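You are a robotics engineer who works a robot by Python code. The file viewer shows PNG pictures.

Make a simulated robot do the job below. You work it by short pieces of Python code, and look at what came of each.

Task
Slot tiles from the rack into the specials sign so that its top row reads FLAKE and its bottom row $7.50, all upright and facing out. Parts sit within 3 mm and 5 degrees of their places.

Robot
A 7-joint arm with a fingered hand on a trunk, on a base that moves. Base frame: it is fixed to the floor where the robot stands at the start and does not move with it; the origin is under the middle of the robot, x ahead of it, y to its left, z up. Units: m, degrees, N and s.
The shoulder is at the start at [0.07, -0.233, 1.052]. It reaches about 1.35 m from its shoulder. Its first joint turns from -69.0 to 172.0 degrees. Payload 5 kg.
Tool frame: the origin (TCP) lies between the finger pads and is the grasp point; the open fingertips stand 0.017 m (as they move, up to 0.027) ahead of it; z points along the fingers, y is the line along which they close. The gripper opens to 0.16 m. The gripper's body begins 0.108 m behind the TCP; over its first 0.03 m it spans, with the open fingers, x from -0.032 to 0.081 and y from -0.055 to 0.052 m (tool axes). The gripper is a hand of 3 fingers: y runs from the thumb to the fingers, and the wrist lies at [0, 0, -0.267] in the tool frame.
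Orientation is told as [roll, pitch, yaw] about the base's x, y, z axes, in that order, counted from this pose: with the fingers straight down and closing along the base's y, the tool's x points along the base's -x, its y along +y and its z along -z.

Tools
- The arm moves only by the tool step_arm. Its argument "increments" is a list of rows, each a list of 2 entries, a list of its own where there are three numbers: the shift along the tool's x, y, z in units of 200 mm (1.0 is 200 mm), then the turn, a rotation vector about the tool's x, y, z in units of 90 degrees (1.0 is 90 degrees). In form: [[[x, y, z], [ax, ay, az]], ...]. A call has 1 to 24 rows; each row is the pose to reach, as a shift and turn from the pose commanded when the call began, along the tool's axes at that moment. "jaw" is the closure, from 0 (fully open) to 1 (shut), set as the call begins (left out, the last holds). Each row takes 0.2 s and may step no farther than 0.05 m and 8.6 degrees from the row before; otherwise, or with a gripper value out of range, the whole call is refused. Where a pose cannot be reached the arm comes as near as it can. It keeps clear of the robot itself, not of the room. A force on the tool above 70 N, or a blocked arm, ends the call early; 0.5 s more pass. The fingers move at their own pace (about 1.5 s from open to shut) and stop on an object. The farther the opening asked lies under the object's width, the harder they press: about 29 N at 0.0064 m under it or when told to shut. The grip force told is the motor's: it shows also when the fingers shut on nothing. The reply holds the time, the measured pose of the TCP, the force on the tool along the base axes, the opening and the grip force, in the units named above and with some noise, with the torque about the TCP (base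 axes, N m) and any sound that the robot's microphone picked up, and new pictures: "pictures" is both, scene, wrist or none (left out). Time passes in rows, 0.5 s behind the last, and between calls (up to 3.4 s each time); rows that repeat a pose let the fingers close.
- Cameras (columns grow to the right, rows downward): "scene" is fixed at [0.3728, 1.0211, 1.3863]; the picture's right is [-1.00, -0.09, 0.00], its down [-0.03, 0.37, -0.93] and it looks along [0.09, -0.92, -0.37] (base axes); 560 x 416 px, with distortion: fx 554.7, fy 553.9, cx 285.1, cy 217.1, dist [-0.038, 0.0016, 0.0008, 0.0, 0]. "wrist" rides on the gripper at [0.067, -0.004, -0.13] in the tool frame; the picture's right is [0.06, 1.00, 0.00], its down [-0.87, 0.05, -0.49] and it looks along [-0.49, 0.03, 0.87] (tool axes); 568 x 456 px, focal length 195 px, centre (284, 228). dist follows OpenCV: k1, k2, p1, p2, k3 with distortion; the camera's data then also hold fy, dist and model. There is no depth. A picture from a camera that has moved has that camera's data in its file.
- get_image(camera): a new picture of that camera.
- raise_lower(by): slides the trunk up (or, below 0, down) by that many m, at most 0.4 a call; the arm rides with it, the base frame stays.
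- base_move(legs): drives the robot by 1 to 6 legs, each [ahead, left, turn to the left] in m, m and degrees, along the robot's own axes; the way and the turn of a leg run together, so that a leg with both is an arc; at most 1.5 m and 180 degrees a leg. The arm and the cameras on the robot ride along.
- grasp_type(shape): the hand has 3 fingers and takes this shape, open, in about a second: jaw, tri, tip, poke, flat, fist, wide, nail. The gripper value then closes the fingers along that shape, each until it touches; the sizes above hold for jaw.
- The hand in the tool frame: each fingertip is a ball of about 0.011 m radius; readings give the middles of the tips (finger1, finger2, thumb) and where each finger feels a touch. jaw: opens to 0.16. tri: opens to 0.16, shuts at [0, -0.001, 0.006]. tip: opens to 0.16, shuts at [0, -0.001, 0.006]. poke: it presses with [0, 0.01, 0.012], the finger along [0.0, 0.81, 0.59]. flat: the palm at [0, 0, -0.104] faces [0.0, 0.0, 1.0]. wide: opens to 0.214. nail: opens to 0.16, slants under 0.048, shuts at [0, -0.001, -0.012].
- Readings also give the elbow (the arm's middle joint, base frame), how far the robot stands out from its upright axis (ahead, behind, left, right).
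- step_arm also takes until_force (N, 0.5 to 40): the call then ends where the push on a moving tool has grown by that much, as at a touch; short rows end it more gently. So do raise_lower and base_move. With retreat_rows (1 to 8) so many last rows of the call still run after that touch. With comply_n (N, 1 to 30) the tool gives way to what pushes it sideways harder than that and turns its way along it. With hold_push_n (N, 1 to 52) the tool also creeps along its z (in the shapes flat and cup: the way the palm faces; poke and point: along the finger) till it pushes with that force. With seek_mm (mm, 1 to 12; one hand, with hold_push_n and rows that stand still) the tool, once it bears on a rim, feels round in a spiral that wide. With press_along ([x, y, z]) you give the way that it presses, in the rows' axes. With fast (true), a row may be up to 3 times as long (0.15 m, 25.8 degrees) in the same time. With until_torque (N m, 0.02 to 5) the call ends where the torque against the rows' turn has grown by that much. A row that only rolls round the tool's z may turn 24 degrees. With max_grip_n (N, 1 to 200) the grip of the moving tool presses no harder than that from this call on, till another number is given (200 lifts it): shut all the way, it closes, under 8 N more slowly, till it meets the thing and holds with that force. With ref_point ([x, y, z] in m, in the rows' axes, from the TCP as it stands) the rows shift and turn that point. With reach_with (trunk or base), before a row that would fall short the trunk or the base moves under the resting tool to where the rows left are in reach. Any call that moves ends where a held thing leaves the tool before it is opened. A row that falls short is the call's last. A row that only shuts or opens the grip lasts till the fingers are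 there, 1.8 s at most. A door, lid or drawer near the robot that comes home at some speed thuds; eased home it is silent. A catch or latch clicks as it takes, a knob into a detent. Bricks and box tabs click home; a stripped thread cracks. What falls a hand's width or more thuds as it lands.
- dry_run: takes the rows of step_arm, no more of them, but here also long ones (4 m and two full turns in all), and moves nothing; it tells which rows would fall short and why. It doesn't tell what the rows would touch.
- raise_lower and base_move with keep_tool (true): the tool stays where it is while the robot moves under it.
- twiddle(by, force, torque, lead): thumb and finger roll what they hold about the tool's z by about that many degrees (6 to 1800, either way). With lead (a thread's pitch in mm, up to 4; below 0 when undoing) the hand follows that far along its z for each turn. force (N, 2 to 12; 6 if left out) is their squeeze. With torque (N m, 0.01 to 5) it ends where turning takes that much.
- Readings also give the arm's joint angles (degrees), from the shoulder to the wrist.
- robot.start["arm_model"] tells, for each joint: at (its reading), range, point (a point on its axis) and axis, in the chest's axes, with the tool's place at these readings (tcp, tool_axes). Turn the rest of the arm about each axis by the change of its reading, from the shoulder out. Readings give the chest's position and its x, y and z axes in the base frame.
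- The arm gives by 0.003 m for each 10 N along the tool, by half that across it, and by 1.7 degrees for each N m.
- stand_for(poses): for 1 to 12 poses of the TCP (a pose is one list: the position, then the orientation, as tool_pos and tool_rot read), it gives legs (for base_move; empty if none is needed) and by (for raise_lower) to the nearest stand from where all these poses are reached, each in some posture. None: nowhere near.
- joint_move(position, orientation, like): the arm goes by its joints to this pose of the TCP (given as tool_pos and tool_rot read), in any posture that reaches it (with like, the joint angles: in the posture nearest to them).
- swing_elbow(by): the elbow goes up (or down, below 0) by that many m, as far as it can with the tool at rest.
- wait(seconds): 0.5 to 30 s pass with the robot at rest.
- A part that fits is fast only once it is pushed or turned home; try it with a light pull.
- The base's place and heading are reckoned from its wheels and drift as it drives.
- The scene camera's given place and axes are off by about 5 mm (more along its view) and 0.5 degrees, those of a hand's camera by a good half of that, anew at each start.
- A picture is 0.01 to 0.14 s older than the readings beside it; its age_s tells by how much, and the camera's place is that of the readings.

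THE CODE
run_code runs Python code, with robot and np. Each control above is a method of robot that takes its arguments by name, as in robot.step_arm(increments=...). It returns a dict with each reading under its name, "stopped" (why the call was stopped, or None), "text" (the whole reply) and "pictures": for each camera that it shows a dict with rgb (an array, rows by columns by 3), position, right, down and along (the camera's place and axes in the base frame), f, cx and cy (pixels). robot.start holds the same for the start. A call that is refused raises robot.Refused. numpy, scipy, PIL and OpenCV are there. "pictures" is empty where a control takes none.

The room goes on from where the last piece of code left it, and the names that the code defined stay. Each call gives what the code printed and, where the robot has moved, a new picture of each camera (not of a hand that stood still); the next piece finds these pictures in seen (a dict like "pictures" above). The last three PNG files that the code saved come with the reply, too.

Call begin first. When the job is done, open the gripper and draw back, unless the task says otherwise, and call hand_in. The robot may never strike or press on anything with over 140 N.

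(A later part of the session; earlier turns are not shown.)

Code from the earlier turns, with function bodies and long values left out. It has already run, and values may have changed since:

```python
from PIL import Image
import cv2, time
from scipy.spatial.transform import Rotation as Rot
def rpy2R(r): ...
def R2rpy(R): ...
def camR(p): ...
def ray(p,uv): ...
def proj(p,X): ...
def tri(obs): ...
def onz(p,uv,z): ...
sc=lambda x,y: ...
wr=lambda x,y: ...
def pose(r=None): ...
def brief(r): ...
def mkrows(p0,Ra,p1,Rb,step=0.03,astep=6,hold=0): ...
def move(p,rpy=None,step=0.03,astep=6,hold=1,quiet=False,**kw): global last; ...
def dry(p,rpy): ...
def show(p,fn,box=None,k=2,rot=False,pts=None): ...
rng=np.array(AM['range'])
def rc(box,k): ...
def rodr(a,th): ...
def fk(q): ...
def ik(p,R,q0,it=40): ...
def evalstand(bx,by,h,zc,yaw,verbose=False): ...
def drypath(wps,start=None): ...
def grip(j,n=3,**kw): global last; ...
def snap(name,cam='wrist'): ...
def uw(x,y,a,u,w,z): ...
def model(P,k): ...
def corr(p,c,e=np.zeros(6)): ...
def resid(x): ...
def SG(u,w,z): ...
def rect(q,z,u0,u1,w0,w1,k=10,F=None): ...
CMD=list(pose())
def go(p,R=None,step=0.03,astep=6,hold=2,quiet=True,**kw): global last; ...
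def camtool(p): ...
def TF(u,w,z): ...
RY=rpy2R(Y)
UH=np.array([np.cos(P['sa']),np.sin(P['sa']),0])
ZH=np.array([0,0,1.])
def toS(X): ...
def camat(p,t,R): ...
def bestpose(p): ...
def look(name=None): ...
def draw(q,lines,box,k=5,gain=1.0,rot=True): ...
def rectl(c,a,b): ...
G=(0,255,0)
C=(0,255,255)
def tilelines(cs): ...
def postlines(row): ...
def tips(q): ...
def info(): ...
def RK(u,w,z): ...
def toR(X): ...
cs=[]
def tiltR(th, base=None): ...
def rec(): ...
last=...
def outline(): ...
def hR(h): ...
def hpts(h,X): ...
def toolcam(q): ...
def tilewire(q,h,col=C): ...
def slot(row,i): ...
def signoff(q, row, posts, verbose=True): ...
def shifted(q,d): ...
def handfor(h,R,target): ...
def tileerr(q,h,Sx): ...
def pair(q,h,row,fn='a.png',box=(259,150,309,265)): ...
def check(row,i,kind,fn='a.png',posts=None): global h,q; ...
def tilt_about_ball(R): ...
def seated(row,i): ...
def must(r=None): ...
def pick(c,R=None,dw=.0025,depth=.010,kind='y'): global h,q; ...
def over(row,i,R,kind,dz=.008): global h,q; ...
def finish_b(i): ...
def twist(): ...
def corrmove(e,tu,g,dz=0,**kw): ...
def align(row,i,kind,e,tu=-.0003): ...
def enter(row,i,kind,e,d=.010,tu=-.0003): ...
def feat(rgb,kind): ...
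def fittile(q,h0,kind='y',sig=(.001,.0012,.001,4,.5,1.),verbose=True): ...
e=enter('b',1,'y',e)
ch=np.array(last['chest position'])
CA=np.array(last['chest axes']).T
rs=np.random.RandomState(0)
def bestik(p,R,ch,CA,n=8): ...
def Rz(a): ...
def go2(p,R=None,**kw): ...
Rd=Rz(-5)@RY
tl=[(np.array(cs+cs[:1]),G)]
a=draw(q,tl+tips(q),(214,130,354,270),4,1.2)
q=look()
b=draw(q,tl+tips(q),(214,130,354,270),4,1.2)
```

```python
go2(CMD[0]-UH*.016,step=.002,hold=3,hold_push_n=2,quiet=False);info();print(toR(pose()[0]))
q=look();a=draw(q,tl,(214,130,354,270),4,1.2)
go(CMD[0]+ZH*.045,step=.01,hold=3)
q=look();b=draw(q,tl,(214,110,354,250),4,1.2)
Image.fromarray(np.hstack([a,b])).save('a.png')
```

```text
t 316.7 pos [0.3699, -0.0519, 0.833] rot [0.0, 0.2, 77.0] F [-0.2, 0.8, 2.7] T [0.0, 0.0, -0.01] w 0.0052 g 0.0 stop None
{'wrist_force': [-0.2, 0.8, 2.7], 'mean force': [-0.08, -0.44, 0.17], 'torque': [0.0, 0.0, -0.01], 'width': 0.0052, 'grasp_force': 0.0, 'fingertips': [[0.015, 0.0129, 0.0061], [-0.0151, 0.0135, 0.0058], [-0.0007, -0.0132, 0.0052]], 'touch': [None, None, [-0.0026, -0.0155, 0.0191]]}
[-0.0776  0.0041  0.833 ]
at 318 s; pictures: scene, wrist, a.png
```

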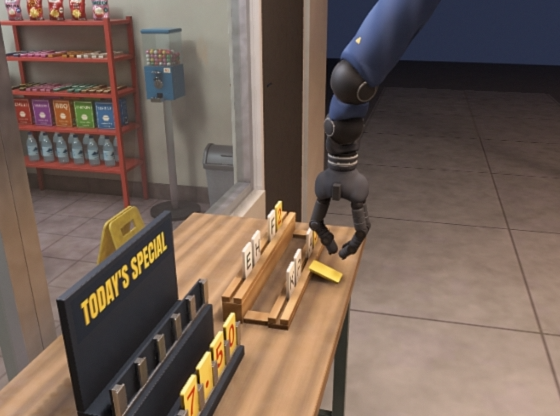

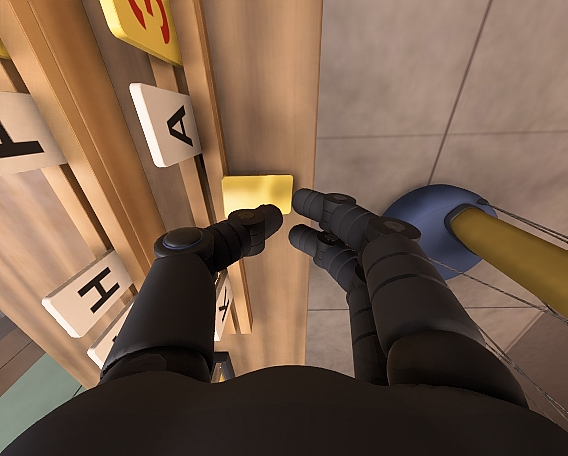

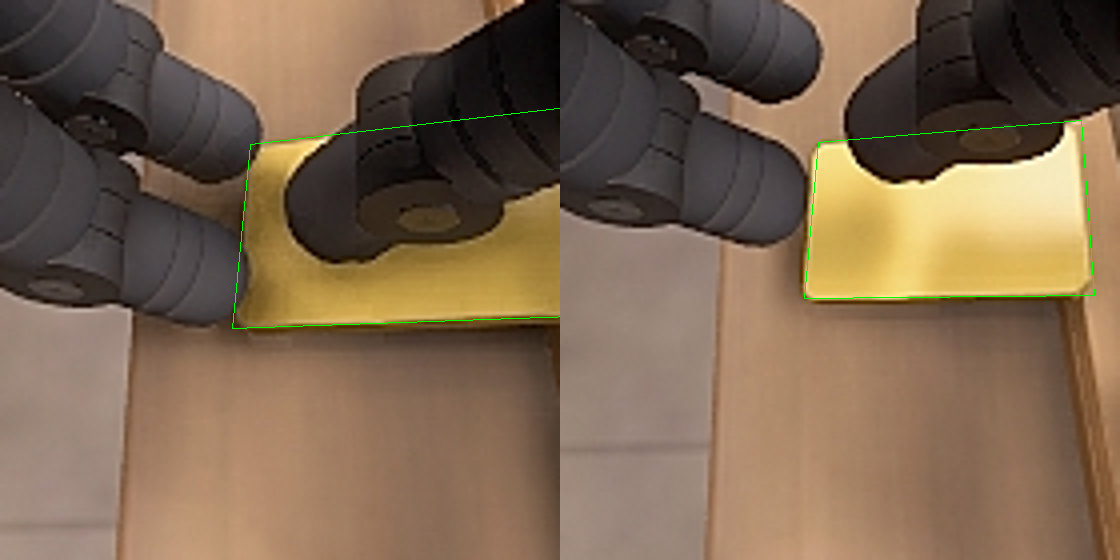

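```python
go(RK(-0.10,0.006,0.96),Rd,step=.02);must()
grip(0.0,max_grip_n=200);TB=np.array(last['fingertips'][2]);print(TB)
Rp=Rz(-5)@tiltR(35)
def thumb_at(X,R): return X-R@TB
X=RK(-0.040,0.0035,0.87)
p0,Ra=CMD
drypath([(thumb_at(X+ZH*.08,Rp),R2rpy(Rp)),(thumb_at(X-ZH*.05,Rp),R2rpy(Rp)),(thumb_at(X-ZH*.05-UH*.06,Rp),R2rpy(Rp))])
go(thumb_at(X+ZH*.1,Rp),Rp);must();go(thumb_at(X,Rp),Rp,step=.015,hold=3,quiet=False);must()
q=look();draw(q,tl+tips(q),(100,100,470,290),3,1.2).save('a.png');print(last['joint angles'])
```

```text
[ 0.0002 -0.0917  0.005 ]
every row is in reach
fingertips at the last pose, as now bent (base frame): [[0.202, -0.032, 0.714], [0.207, -0.002, 0.713], [0.349, -0.05, 0.82]]
t 325.8 pos [0.3292, -0.0409, 0.821] rot [-35.0, 0.0, 77.1] F [0.0, -1.2, 0.1] T [0.01, -0.02, 0.02] w 0.1597 g 0.2 stop None
[47.2, 126.4, -123.4, 118.7, 12.0, -23.1, -60.7]
at 326 s; pictures: scene, wrist, a.png
```

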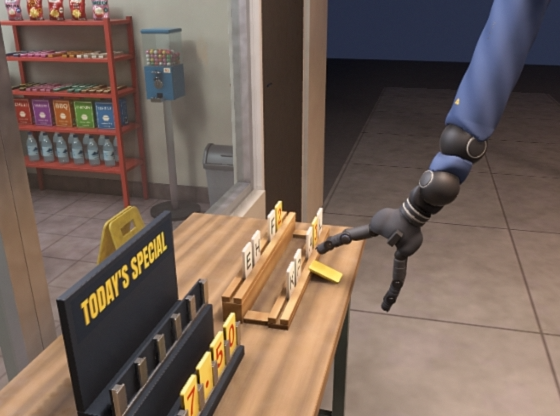

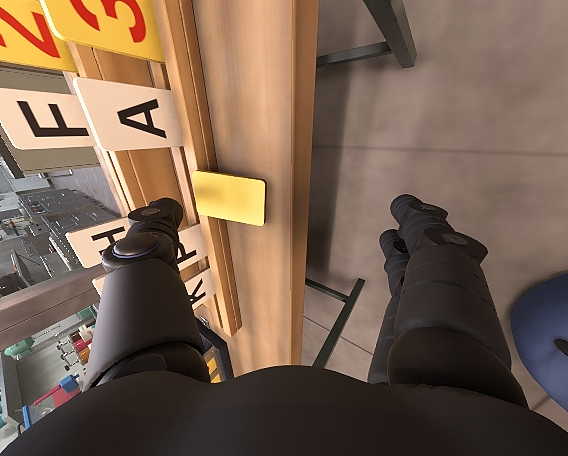

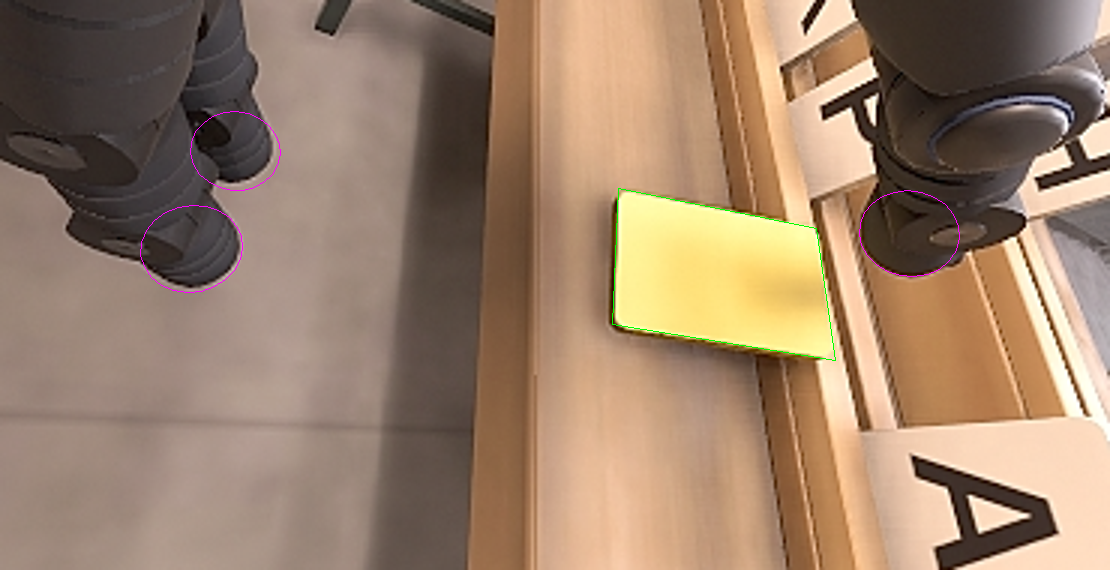

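```python
def thumbpos(): t,R=pose();return toR(t+R@np.array(last['fingertips'][2]))
go(CMD[0]-ZH*.022,step=.008);must()
go(CMD[0]-ZH*.022,step=.002,until_force=1.5,quiet=False);info();print(thumbpos())
dn=[float(x) for x in CMD[1].T@(-ZH)]
go2(CMD[0]-UH*.014,step=.002,hold=5,hold_push_n=2,press_along=dn,quiet=False);info();print(thumbpos())
q=look();draw(q,tl+tips(q),(110,130,350,290),4,1.2).save('a.png')
```

```text
t 329.4 pos [0.3311, -0.0397, 0.7857] rot [-35.3, 0.0, 77.0] F [0.3, -0.3, 1.3] T [-0.03, -0.17, 0.0] w 0.1597 g 0.0 stop stopped in row 10: the force on the tool changed by as much as was asked; the commanded pose now lies on the row's line, as far along as the tool got
{'wrist_force': [0.3, -0.3, 1.3], 'torque': [-0.03, -0.17, 0.0], 'width': 0.1597, 'grasp_force': 0.0, 'fingertips': [[0.0153, 0.0901, 0.006], [-0.0144, 0.0891, 0.0066], [-0.0006, -0.0933, 0.0057]], 'touch': [None, None, [-0.0001, -0.0895, 0.0147]]}
[-0.0385  0.0044  0.835 ]
t 332.2 pos [0.3166, -0.039, 0.7788] rot [-35.3, -0.1, 77.1] F [-0.4, 0.7, -0.2] T [-0.02, 0.05, -0.01] w 0.159 g 0.2 stop None
{'wrist_force': [-0.4, 0.7, -0.2], 'mean force': [-0.16, 0.23, -0.05], 'torque': [-0.02, 0.05, -0.01], 'width': 0.159, 'grasp_force': 0.2, 'fingertips': [[0.0153, 0.0901, 0.006], [-0.0144, 0.0891, 0.0066], [-0.0004, -0.0919, 0.0049]]}
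[-0.0546  0.0031  0.8279]
at 332 s; pictures: scene, wrist, a.png
```

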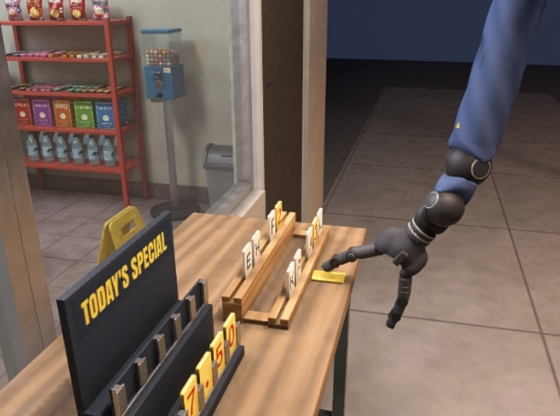

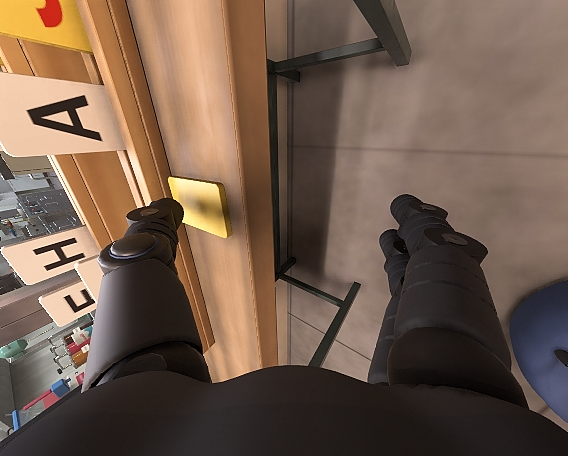

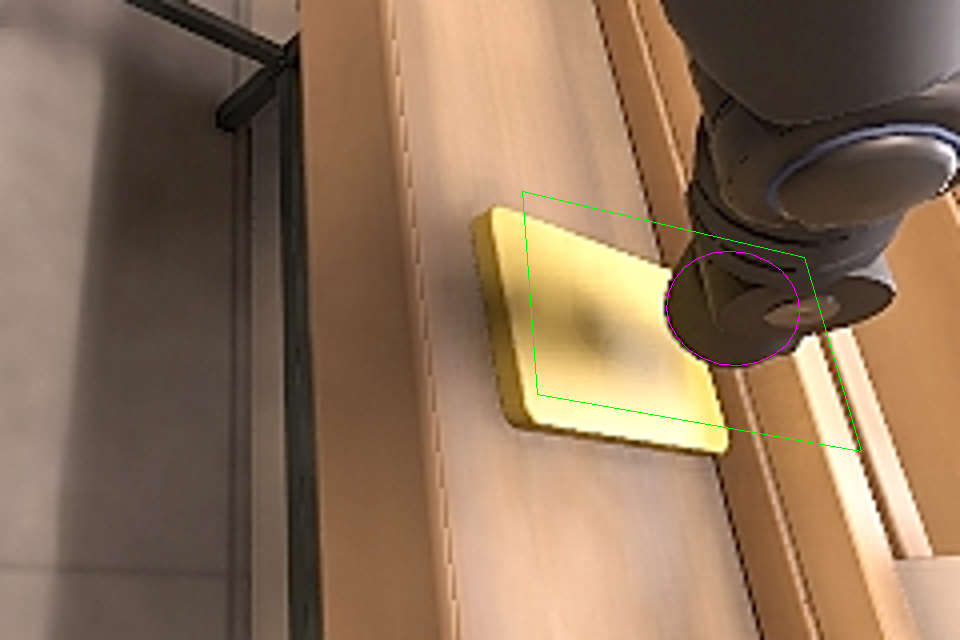

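```python
def flatpose(q,z=0.8075,seed=None):
    im=rect(q,z,-0.16,0.0,-0.06,0.06,k=4,F=RK);f=im.astype(float)
    m=((f[...,1]-f[...,2])-0.6*np.maximum(f[...,0]-f[...,1],0)>25)|(f.min(2)>225)
    m=cv2.morphologyEx(m.astype(np.uint8),cv2.MORPH_OPEN,np.ones((9,9),np.uint8))
    cn=max(cv2.findContours(m,cv2.RETR_EXTERNAL,cv2.CHAIN_APPROX_NONE)[0],key=cv2.contourArea)
    box=cv2.boxPoints(cv2.minAreaRect(cn));im=im.copy();cv2.polylines(im,[box.round().astype(np.int32)],True,(0,255,0));cv2.line(im,(0,432),(479,432),(255,0,0))
    return np.stack([-box[:,1]/4000,0.06-box[:,0]/4000],1),im
go(CMD[0]+ZH*.07,step=.012,hold=3);q=look('f1');bx,im=flatpose(q);print(bx,bx.mean(0));Image.fromarray(im).save('a.png')
```

```text
[[-0.0231  0.0269]
 [-0.0217 -0.0185]
 [-0.0992 -0.0209]
 [-0.1005  0.0245]] [-0.0611  0.003 ]
at 334 s; pictures: scene, wrist, a.png
```

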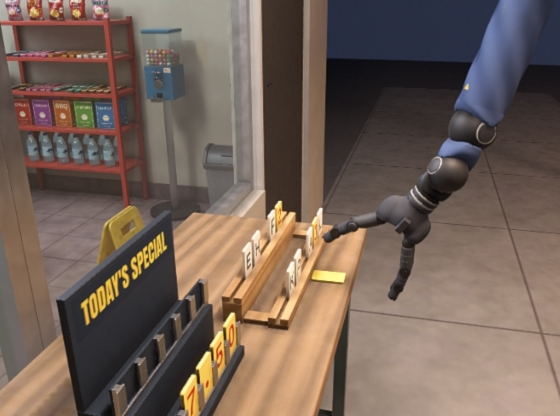

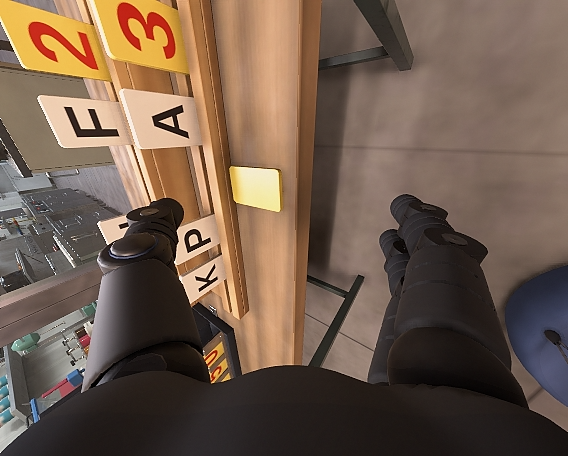

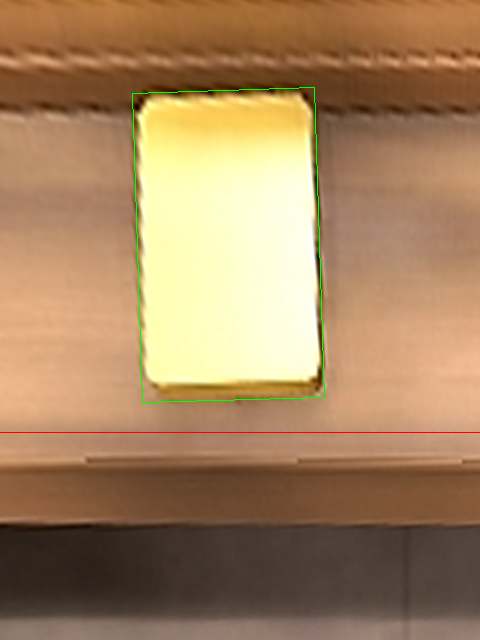

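```python
Rp=tiltR(33)
go(thumb_at(RK(-0.042,0.0035,0.86),Rp),Rp,step=.01);must()
go(CMD[0]-ZH*.028,step=.008);must()
go(CMD[0]-ZH*.02,step=.002,until_force=1.5,quiet=False);info();print(thumbpos())
dn=[float(x) for x in CMD[1].T@(-ZH)]
go2(CMD[0]-UH*.036,step=.002,hold=2,hold_push_n=2,press_along=dn,quiet=False);info();print(thumbpos())
q=look();draw(q,tips(q),(110,130,350,290),4,1.2).save('a.png')
```

```text
t 339.3 pos [0.3269, -0.0456, 0.7693] rot [-33.3, 0.0, 82.4] F [0.5, 0.7, 0.9] T [-0.04, -0.11, -0.01] w 0.1594 g 0.0 stop stopped in row 11: the force on the tool changed by as much as was asked; the commanded pose now lies on the row's line, as far along as the tool got
{'wrist_force': [0.5, 0.7, 0.9], 'torque': [-0.04, -0.11, -0.01], 'width': 0.1594, 'grasp_force': 0.0, 'fingertips': [[0.0153, 0.0901, 0.006], [-0.0144, 0.0891, 0.0066], [0.0002, -0.0931, 0.0036]], 'touch': [None, None, [0.0006, -0.0874, 0.0135]]}
[-0.0412  0.0046  0.8174]
t 343.5 pos [0.2899, -0.0412, 0.7704] rot [-33.4, 0.0, 82.4] F [0.7, 0.8, 2.4] T [0.01, -0.12, 0.01] w 0.1591 g 0.1 stop None
{'wrist_force': [0.7, 0.8, 2.4], 'mean force': [0.62, -0.67, 2.1], 'torque': [0.01, -0.12, 0.01], 'width': 0.1591, 'grasp_force': 0.1, 'fingertips': [[0.0153, 0.0901, 0.006], [-0.0144, 0.0891, 0.0066], [0.0006, -0.0921, 0.0051]], 'touch': [None, None, [0.0002, -0.0857, 0.0124]]}
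[-0.0786  0.0035  0.8168]
at 344 s; pictures: scene, wrist, a.png
```

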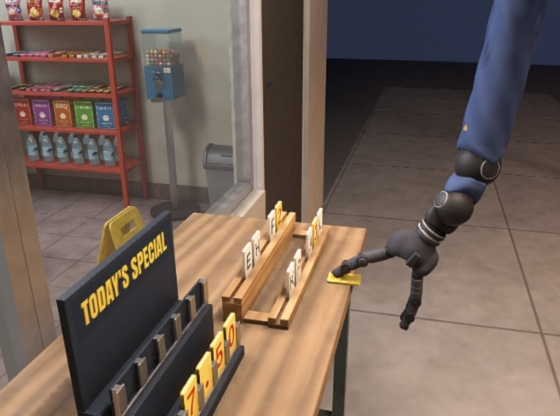

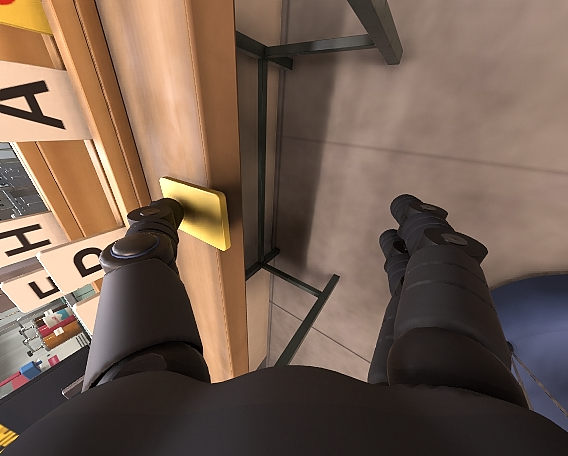

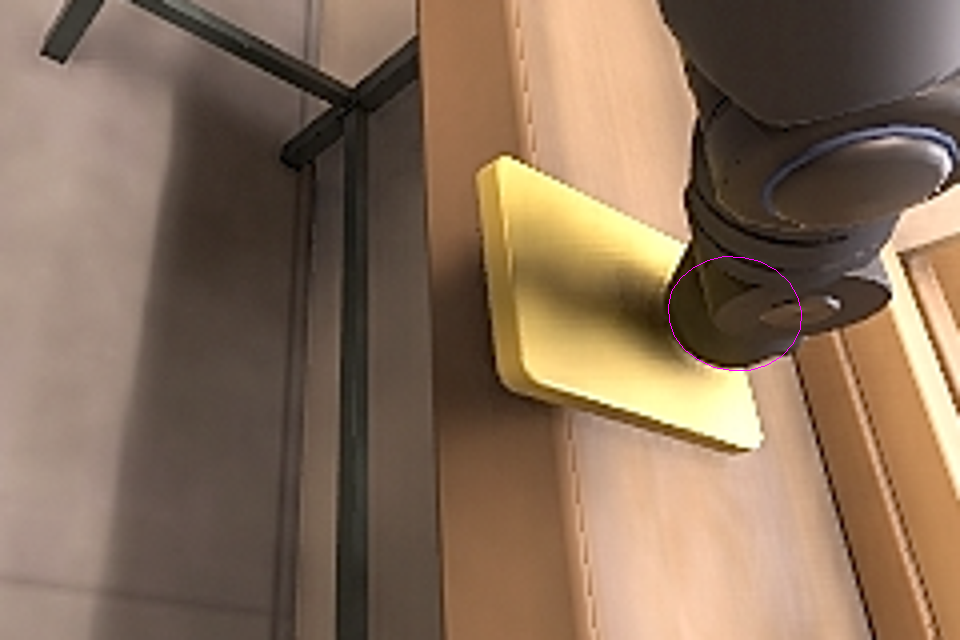

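```python
f=rc((110,130,350,290),4)
print([toR(onz(q,f(*a),0.8015)).round(4) for a in [(502,388),(556,405),(570,410),(758,456)]])
go(CMD[0]+ZH*.02,step=.004,hold=0);go(CMD[0]+ZH*.06,step=.015,hold=0)
go(RK(-0.108,0.03,0.88),RY,hold=3);q=look('f2');bx,im=flatpose(q);print(bx,bx.mean(0));Image.fromarray(im).save('a.png')
```

```text
[array([-0.1285, -0.0203,  0.8015]), array([-0.1151, -0.0201,  0.8015]), array([-0.1115, -0.0201,  0.8015]), array([-0.0497, -0.016 ,  0.8015])]
[[-0.0583  0.0264]
 [-0.0566 -0.0191]
 [-0.1297 -0.0217]
 [-0.1313  0.0237]] [-0.094   0.0023]
at 348 s; pictures: scene, wrist, a.png
```

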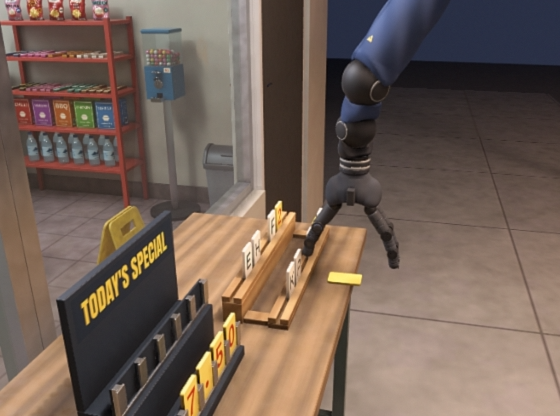

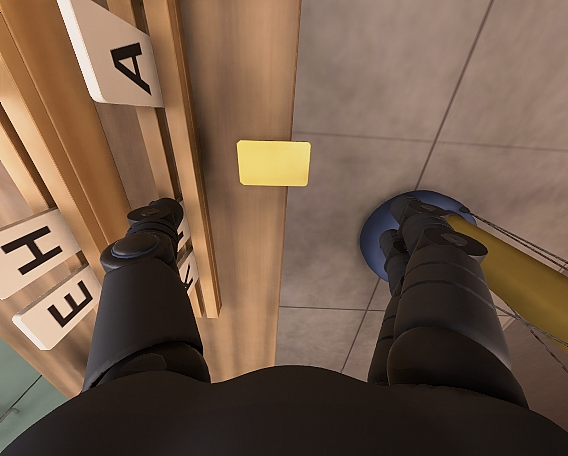

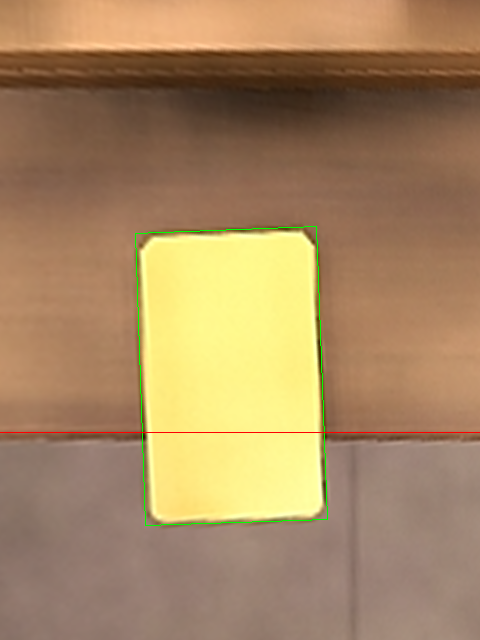

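```python
brief(last);print(last.get('touch'))
go(RK(-0.14,0.01,0.89),RY,step=.01)
go(thumb_at(RK(-0.077,0.003,0.86),Rp),Rp,step=.015);must()
go(CMD[0]-ZH*.032,step=.008);must()
go(CMD[0]-ZH*.016,step=.002,until_force=1.5,quiet=False);print(thumbpos())
dn=[float(x) for x in CMD[1].T@(-ZH)]
go2(CMD[0],hold=3,hold_push_n=2,press_along=dn)
go2(CMD[0]-UH*.0085,step=.0015,hold=2,hold_push_n=2,press_along=dn,quiet=False);print(thumbpos())
go(CMD[0]+ZH*.012,step=.002,hold=0);go(CMD[0]+ZH*.06,step=.015,hold=0)
go(RK(-0.125,0.02,0.90),RY,hold=3);q=look('f2');bx,im=flatpose(q);print(bx,bx.mean(0));Image.fromarray(im).save('a.png')
```

```text
t 348.0 pos [0.3435, -0.0216, 0.8783] rot [0.2, -0.2, 82.0] F [0.3, 0.1, 0.2] T [-0.01, -0.04, 0.0] w 0.1596 g 0.0 stop None
None
t 354.6 pos [0.2924, -0.0409, 0.7703] rot [-32.9, -0.2, 82.1] F [0.3, -0.1, 2.3] T [0.01, -0.06, 0.0] w 0.16 g 0.1 stop stopped in row 8: the force on the tool changed by as much as was asked; the commanded pose now lies on the row's line, as far along as the tool got
[-0.0757  0.0035  0.816 ]
t 357.4 pos [0.2839, -0.0396, 0.77] rot [-33.1, -0.2, 82.1] F [0.0, -0.7, 2.6] T [0.0, -0.18, -0.03] w 0.1591 g 0.1 stop None
[-0.0845  0.0037  0.816 ]
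[[-0.0673  0.0275]
 [-0.0657 -0.0184]
 [-0.1389 -0.0209]
 [-0.1405  0.0249]] [-0.1031  0.0033]
at 363 s; pictures: scene, wrist, a.png
```

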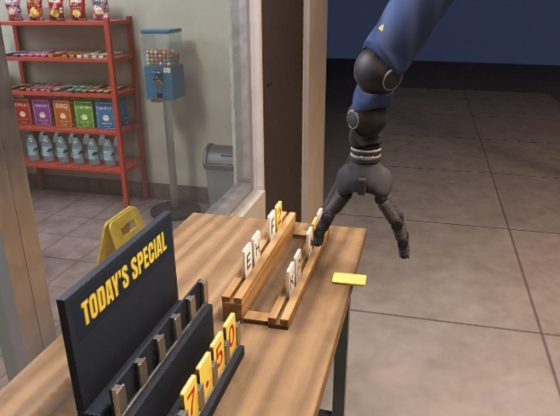

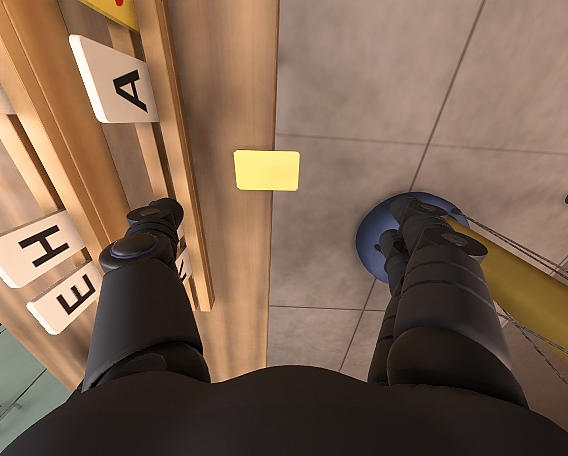

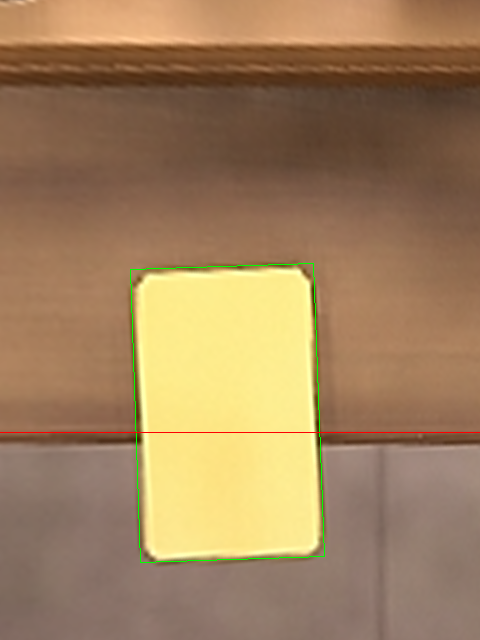

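```python
go(RK(-0.25,0.02,1.0),RY,jaw=0.8);print(last['joint angles'])
ch=np.array(last['chest position']);CA=np.array(last['chest axes']).T
def ikfree(p,R,q0,q2=None,it=60,null=None):
    q=np.array(q0,float)
    for k in range(it):
        pp,RR,pts,axs=fk(q);w=Rot.from_matrix(R@RR.T).as_rotvec();e=np.r_[p-pp,w*.3]
        J=np.vstack([np.cross(axs,pp-pts).T,axs.T*.3])
        if np.linalg.norm(e)<2e-4: break
        dq=np.degrees(J.T@np.linalg.solve(J@J.T+1e-5*np.eye(6),e));q=q+dq*min(1,15/np.abs(dq).max())
    return q,J,np.linalg.norm(e)
def selfmotion(p,R,q0):
    p=CA.T@(p-ch);R=CA.T@R;q,J,e=ikfree(p,R,q0);out=[];prev=None
    for k in range(200):
        n=np.linalg.svd(J)[2][-1]
        if prev is not None and n@prev<0:n=-n
        prev=n;q,J,e=ikfree(p,R,q+n*4);qq=(q+180)%360-180
        _,_,pts,_=fk(qq);sh=pts[1];ax=pts[5]-sh;ax/=np.linalg.norm(ax);up=ZH-ax*ax[2];up/=np.linalg.norm(up);el=pts[3]-sh
        out.append((np.degrees(np.arctan2(el@np.cross(ax,up),el@up)),np.minimum(qq-rng[:,0],rng[:,1]-qq).min(),qq))
    return out
qs=last['joint angles']
for pos in (RK(-0.07,0.0,0.97),):
  for th in (0,15,30,45,60,75,90):
    o=selfmotion(pos,tiltR(th),qs);print(th,' '.join('%4s'%(max([int(m) for a,m,_ in o if abs(a-b)<7.5],default='-')) for b in range(0,190,15)))
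```

```text
[20.9, 144.0, -96.4, 125.3, -17.9, 16.0, -50.1]
0   15   16   17   18   18    4   -9  -22  -34  -46  -61  -74  -91
15   13   12   12   11   11   10    4   -7  -20  -33  -49  -63  -77
30   15   12   10    7    4    3    1    0   -3  -16  -30  -47  -62
45   20   16   11    6    0   -3   -6   -8  -10   -9   -9  -23  -37
60   22   21   14    6    0   -7  -12  -16  -19  -20  -18  -15  -14
75    0    4    5    7    1   -7  -14  -21  -25  -28  -27  -24  -21
90  -21  -12   -7   -1    0   -4  -13  -21  -28  -31  -32  -29  -27
at 366 s; pictures: scene, wrist
```

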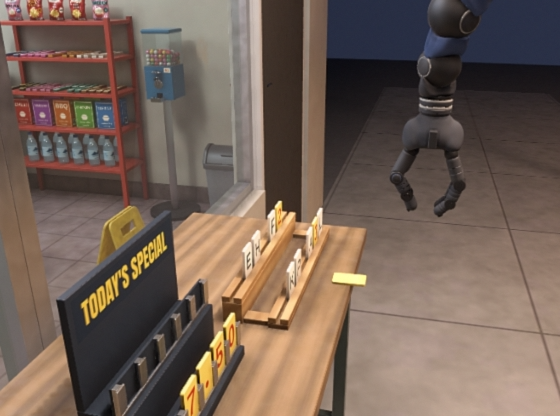

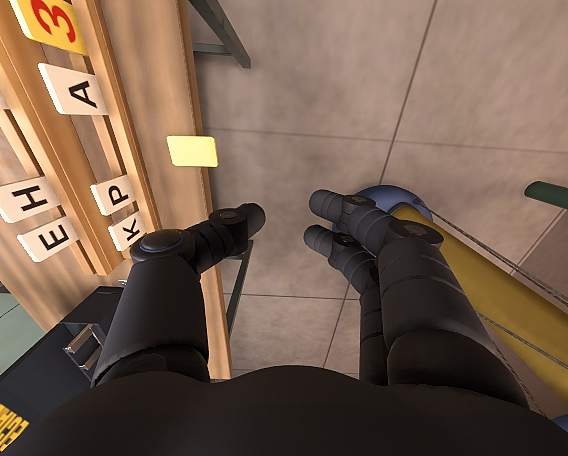

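```python
def smap(pos,ths,dz=0,ya=0):
    global ch
    ch0=ch.copy();ch=ch0+ZH*dz
    for th in ths:
        o=selfmotion(pos,Rz(ya)@tiltR(th),qs)+selfmotion(pos,Rz(ya)@tiltR(th),[-34,-7,78,105,-22,13,-151])
        print('%3d'%th,' '.join('%4s'%(max([int(m) for a,m,_ in o if abs(a-b)<7.5],default='-')) for b in range(-180,100,15)))
    ch=ch0
print('   ',' '.join('%4d'%b for b in range(-180,100,15)))
smap(RK(-0.07,0.0,0.97),(0,15,30,45,60,75,90))
for dz in (0,-.2,-.35): print('grasp pose, trunk',dz);smap(RK(-0.132,0,0.804),(80,90),dz)
```

```text
-180 -165 -150 -135 -120 -105  -90  -75  -60  -45  -30  -15    0   15   30   45   60   75   90
  0  -91  -74  -61  -47  -35  -23   -8    3   18   34   35   17   15   16   17   18   18    4   -9
 15  -85  -83  -69  -52  -39  -26  -11    0   15   30   31   14   13   12   12   11   11   10    4
 30  -70  -79  -82  -65  -51  -34  -19   -7    7   21   26   17   15   12   10    7    4    3    1
 45  -46  -53  -71  -86  -68  -51  -36  -22   -7    6   19   22   20   16   11    6    0   -3   -6
 60  -20  -26  -41  -59  -75  -80  -63  -46  -31  -17   -2   11   22   21   14    6    0   -7   -5
 75    1   -6  -19  -34  -48  -67  -82  -74  -58  -42  -27  -13    0    4    5    7    1   -7   -3
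 90   14    6   -7  -20  -34  -48  -63  -80  -80  -63  -47  -34  -21  -12   -7   -1    0   -4    0
grasp pose, trunk 0
 80    5    1  -10  -23  -36  -53  -70  -88  -69  -52  -36  -22  -14  -19  -19  -13   -6   -2    6
 90    0   -1   -8  -20  -32  -48  -61  -78  -79  -62  -47  -33  -20   -9  -10   -8   -5    0    8
grasp pose, trunk -0.2
 80   -3  -11  -25  -40  -54  -70  -82  -81  -65  -50  -36  -23   -8   -3    0    2   -5  -14   -4
 90    5   -2  -16  -30  -44  -59  -74  -86  -77  -62  -49  -36  -22  -12   -6   -1   -3  -11   -1
grasp pose, trunk -0.35
 80  -14  -22  -36  -51  -64  -79  -87  -74  -60  -45  -31  -16   -3    7    2   -5  -13  -19  -11
 90   -1   -9  -24  -39  -53  -65  -79  -86  -73  -59  -46  -30  -17   -3    5    0   -8  -17   -8
at 366 s; pictures: none, as the robot has not moved
```

```python
def smap2(pos,th,dz,ya=2):
    global ch
    ch0=ch.copy();ch=ch0+ZH*dz
    o=selfmotion(pos,Rz(ya)@tiltR(th),qs);ch=ch0
    o=[x for x in o if -40<x[0]<70];b=max(o,key=lambda x:x[1]);return (round(b[0]),round(b[1]),b[2].round())
for dz in (-.3,-.35,-.4,-.45,-.5):
    print(dz,'grasp',smap2(RK(-.132,0,.804),88,dz),'pre',smap2(RK(-.165,0,.804),88,dz),'up',smap2(RK(-.1,0,.87),88,dz))
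    print('    ',[ (th,smap2(RK(-.1,0,.93),th,dz)[:2]) for th in (75,60,45,30,15,0)])
```

```text
-0.3 grasp (32, 5, array([  60.,  141., -142.,  126.,   73.,  -12., -102.])) pre (32, 2, array([  62.,  145., -145.,  128.,   73.,   -9., -104.])) up (25, 7, array([  47.,  140., -133.,  127.,   76.,  -17.,  -94.]))
     [(75, (2, 5)), (60, (-20, 4)), (45, (-36, 4)), (30, (-39, 0)), (15, (68, 1)), (0, (56, 5))]
-0.35 grasp (25, 6, array([  50.,  141., -138.,  129.,   78.,  -14.,  -98.])) pre (24, 4, array([  51.,  143., -142.,  131.,   79.,  -11., -100.])) up (21, 5, array([  38.,  142., -129.,  129.,   78.,  -18.,  -89.]))
     [(75, (-5, 2)), (60, (-24, 2)), (45, (-39, 1)), (30, (-40, -2)), (15, (67, 0)), (0, (54, 4))]
-0.4 grasp (22, 4, array([  42.,  143., -134.,  130.,   79.,  -15.,  -93.])) pre (20, 3, array([  43.,  144., -138.,  132.,   81.,  -11.,  -95.])) up (15, 3, array([  29.,  144., -127.,  130.,   81.,  -19.,  -83.]))
     [(75, (-10, -1)), (60, (-27, -1)), (45, (-38, -2)), (30, (-38, -6)), (15, (69, -1)), (0, (50, 1))]
-0.45 grasp (17, 2, array([  34.,  145., -131.,  132.,   81.,  -15.,  -88.])) pre (15, 0, array([  34.,  146., -136.,  134.,   84.,  -12.,  -90.])) up (10, 0, array([  21.,  147., -125.,  130.,   83.,  -19.,  -77.]))
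     [(75, (-14, -4)), (60, (-31, -4)), (45, (-37, -6)), (30, (-39, -8)), (15, (69, -1)), (0, (48, 0))]
-0.5 grasp (11, -1, array([  25.,  147., -129.,  132.,   85.,  -16.,  -82.])) pre (12, -2, array([  27.,  149., -133.,  134.,   85.,  -12.,  -84.])) up (4, -3, array([  14.,  150., -124.,  130.,   86.,  -19.,  -70.]))
     [(75, (-18, -7)), (60, (-33, -6)), (45, (-40, -7)), (30, (-38, -10)), (15, (68, -2)), (0, (44, -3))]
at 366 s; pictures: none, as the robot has not moved
```

```python
def trunk(by):
    global last
    last=robot.raise_lower(by=by,keep_tool=True);CMD[:]=pose();print('trunk',last['trunk travel left (down, up)'],last['joint angles'],toR(CMD[0]),last['stopped'])
def RT(th): return Rz(2)@tiltR(th)
go(RK(-.14,0.002,.90),RT(45),step=.02,astep=4);print(last['joint angles'])
trunk(-.15)
drypath([(RK(-.14,0.002,.88),R2rpy(RT(60))),(RK(-.14,0.002,.88),R2rpy(RT(72)))])
```

```text
[48.3, 134.9, -128.3, 122.9, 26.1, -18.2, -76.5]
trunk [-0.572, 0.368] [32.8, 146.9, -115.2, 128.6, 23.9, -10.6, -66.9] [-0.1384  0.001   0.9005] None
every row is in reach
fingertips at the last pose, as now bent (base frame): [[0.302, -0.059, 0.852], [0.306, -0.03, 0.853], [0.32, -0.046, 0.905]]
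at 372 s; pictures: scene, wrist
```

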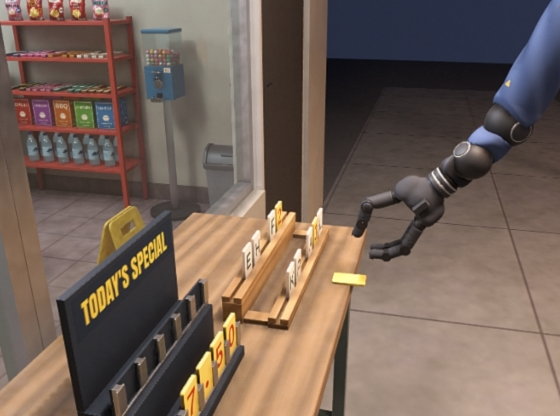

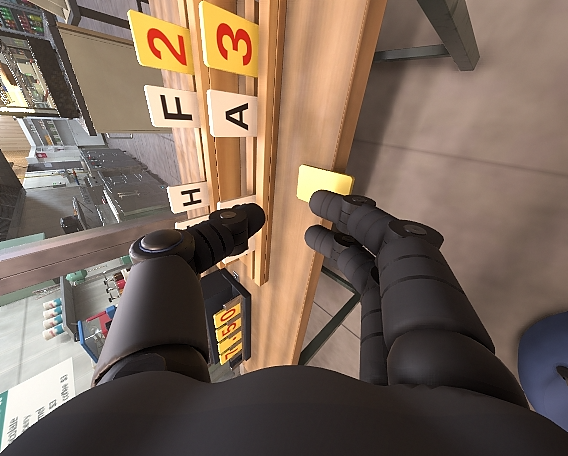

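```python
go(RK(-.14,0.002,.88),RT(72),step=.02,astep=4);print(last['joint angles'])
trunk(-.14)
drypath([(RK(-.165,0.001,.87),R2rpy(RT(85))),(RK(-.168,0.001,.84),R2rpy(RT(88))),(RK(-.168,0.001,.804),R2rpy(RT(88))),(RK(-.132,0.002,.804),R2rpy(RT(88))),(RK(-.132,0.002,.83),R2rpy(RT(88))),(RK(-.11,0.002,.88),R2rpy(RT(70)))])
```

```text
[51.0, 137.5, -140.4, 126.8, 63.8, -16.3, -94.1]
trunk [-0.432, 0.508] [32.7, 146.9, -128.7, 132.0, 62.8, -13.9, -81.9] [-0.142   0.0019  0.8798] None
every row is in reach
fingertips at the last pose, as now bent (base frame): [[0.333, -0.064, 0.853], [0.338, -0.034, 0.853], [0.352, -0.05, 0.905]]
at 376 s; pictures: scene, wrist
```

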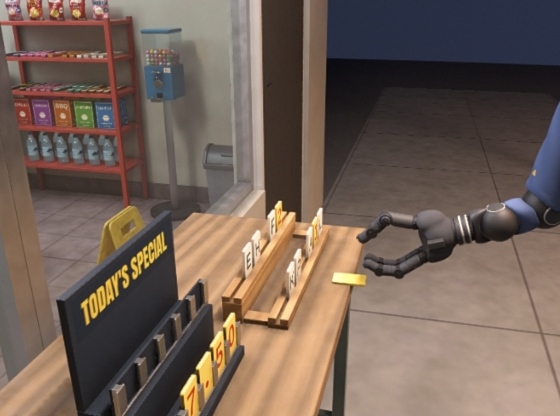

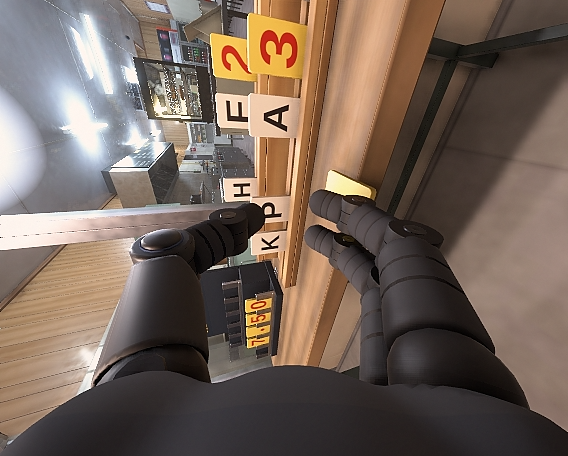

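```python
go(RK(-.168,0.001,.87),RT(85),step=.01,astep=3);must()
go(RK(-.169,0.001,.845),RT(88),step=.008,astep=3,quiet=False);must()
go(RK(-.169,0.001,.8045),RT(88),step=.004,hold=3,until_force=3,quiet=False);print(last['joint angles'],toR(pose()[0]))
q=look()
cs2=np.array([RK(u,w,.8072) for u,w in bx]);tl2=[(np.vstack([cs2,cs2[:1]]),G),(np.vstack([cs2,cs2[:1]])-ZH*.006,C)]
a=draw(q,[],(244,140,334,270),6,1.2);b=draw(q,tl2+tips(q),(244,140,334,270),6,1.2);Image.fromarray(np.hstack([a,b])).save('a.png')
```

```text
t 378.9 pos [0.2801, -0.0415, 0.8461] rot [-88.3, 0.1, 84.0] F [0.4, 0.4, -0.3] T [-0.02, 0.0, 0.0] w 0.0316 g 0.1 stop None
t 381.9 pos [0.2792, -0.0431, 0.8035] rot [-88.2, 0.1, 84.0] F [0.1, -1.0, -0.3] T [-0.01, 0.0, -0.01] w 0.0316 g 0.0 stop None
[62.9, 143.6, -146.6, 127.7, 74.7, -8.6, -104.9] [-0.1686  0.0003  0.8035]
at 382 s; pictures: scene, wrist, a.png
```

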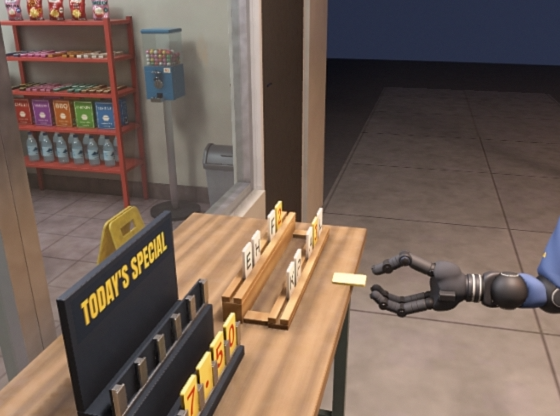

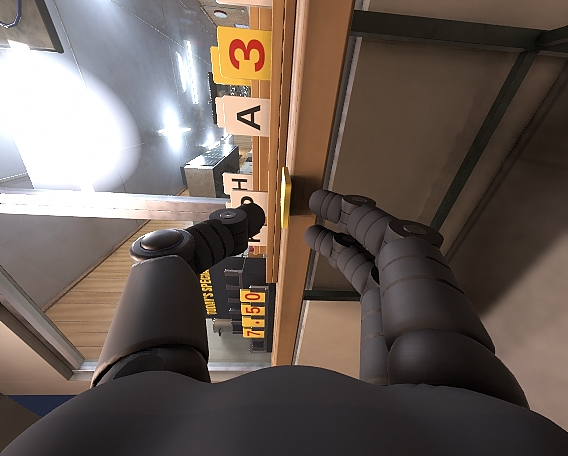

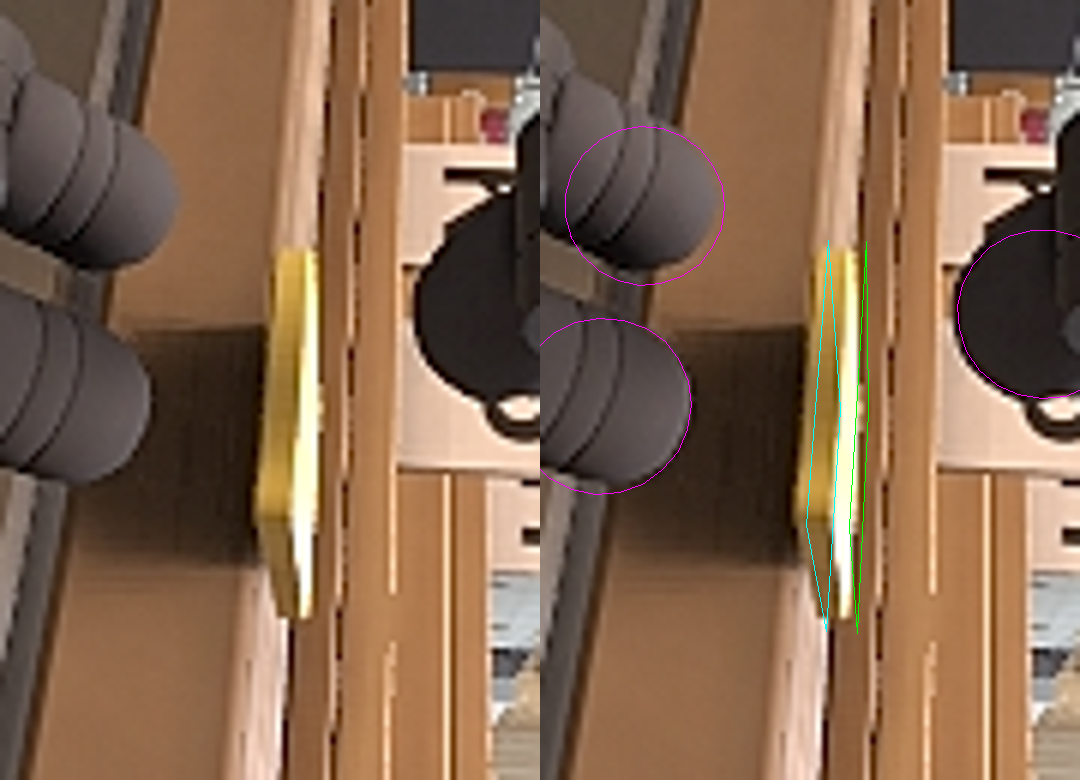

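```python
h=fittile(q,[0,.0005,.029,2,0,0],sig=(.002,.002,.002,2,1.,1.))
tgt=CMD[0]+CMD[1]@(hpts(h,[0,0,.0135])[0]-np.array([0,0,.0055]));print(toR(tgt))
mid=tgt-CMD[1][:,2]*.008
go(mid,step=.003,hold=2,until_force=2,quiet=False,jaw=.87);must()
q=look();h=fittile(q,[0,0,0,2,0,0],sig=(.002,.002,.002,2,1.,1.))
a=draw(q,[],(244,150,334,280),6,1.2);b=draw(q,tilewire(q,h)+tips(q),(244,150,334,280),6,1.2);Image.fromarray(np.hstack([a,b])).save('a.png');print(toR(pose()[0]))
```

```text
tile in hand [-0.8  2.1 28. ] [ 3.7  0.2 -0.2] n 123 med 0.21 bottom [ -0.4  -3.9 100. ]
[-0.1331  0.003   0.8034]
t 384.5 pos [0.3075, -0.0446, 0.8026] rot [-88.2, 0.1, 84.0] F [-0.3, 0.7, -0.2] T [0.0, -0.02, 0.01] w 0.0211 g 0.1 stop None
tile in hand [ 0.7 -0.2 -0.4] [3.4 0.2 0.5] n 153 med 0.25 bottom [ 0.8 -4.1 71.7]
[-0.1404  0.0027  0.8026]
at 385 s; pictures: scene, wrist, a.png
```

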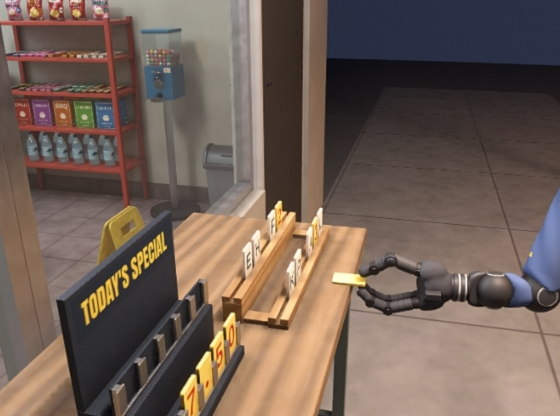

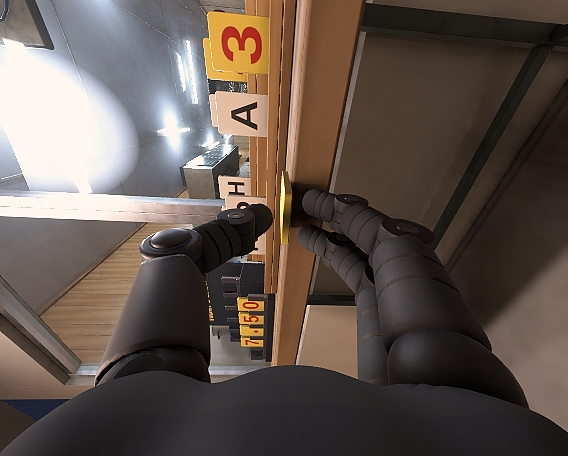

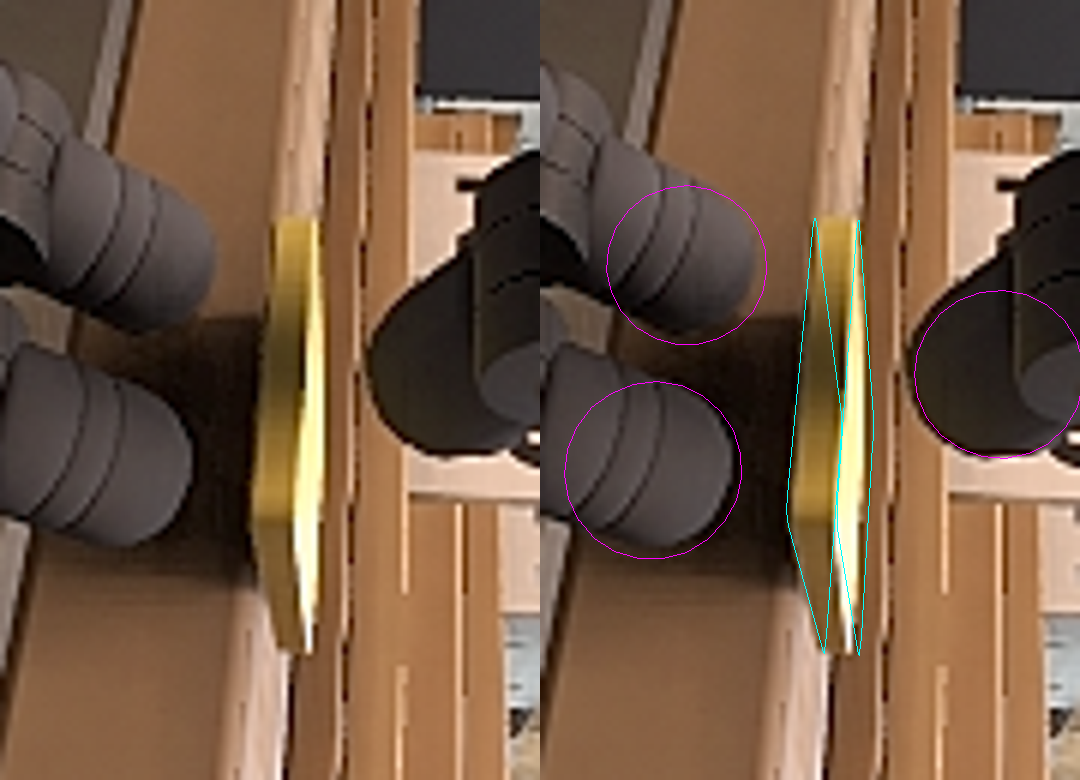

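```python
go(CMD[0]+CMD[1][:,2]*.011+CMD[1][:,0]*.0005,step=.001,until_force=2,quiet=False);info();print(toR(pose()[0]))
if last['stopped']: go(CMD[0]-CMD[1][:,2]*.0012,hold=2)
grip(1.0,n=4,max_grip_n=5);info()
q=look();h=fittile(q,[0,0,-.009,2,0,0],sig=(.002,.002,.002,2,1.,1.))
a=draw(q,[],(244,150,334,280),6,1.2);b=draw(q,tilewire(q,h)+tips(q),(244,150,334,280),6,1.2);Image.fromarray(np.hstack([a,b])).save('a.png');print(toR(pose()[0]))
```

```text
t 387.5 pos [0.318, -0.0457, 0.8031] rot [-88.2, 0.1, 84.0] F [0.0, 1.0, 0.5] T [-0.02, -0.01, -0.03] w 0.0211 g 0.0 stop None
{'wrist_force': [0.0, 1.0, 0.5], 'mean force': [-0.09, -0.15, 0.09], 'torque': [-0.02, -0.01, -0.03], 'width': 0.0211, 'grasp_force': 0.0, 'fingertips': [[0.0155, 0.0206, 0.0057], [-0.0147, 0.0202, 0.0062], [-0.0004, -0.0225, 0.0055]]}
[-0.1298  0.003   0.8031]
{'wrist_force': [0.6, 0.0, 0.2], 'mean force': [-0.01, 0.03, -0.06], 'torque': [0.01, -0.01, -0.03], 'width': 0.0026, 'grasp_force': 4.9, 'fingertips': [[0.0151, 0.0114, 0.0056], [-0.0155, 0.0123, 0.0058], [0.0001, -0.014, 0.005]], 'touch': [[0.0153, 0.0033, 0.0057], [-0.0153, 0.0035, 0.006], [0.0, -0.0029, 0.0052]]}
tile in hand [  0.    0.  -10.3] [3.2 0.2 0.2] n 167 med 0.21 bottom [ 0.3 -3.1 61.8]
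[-0.1298  0.0029  0.8031]
at 389 s; pictures: scene, wrist, a.png
```

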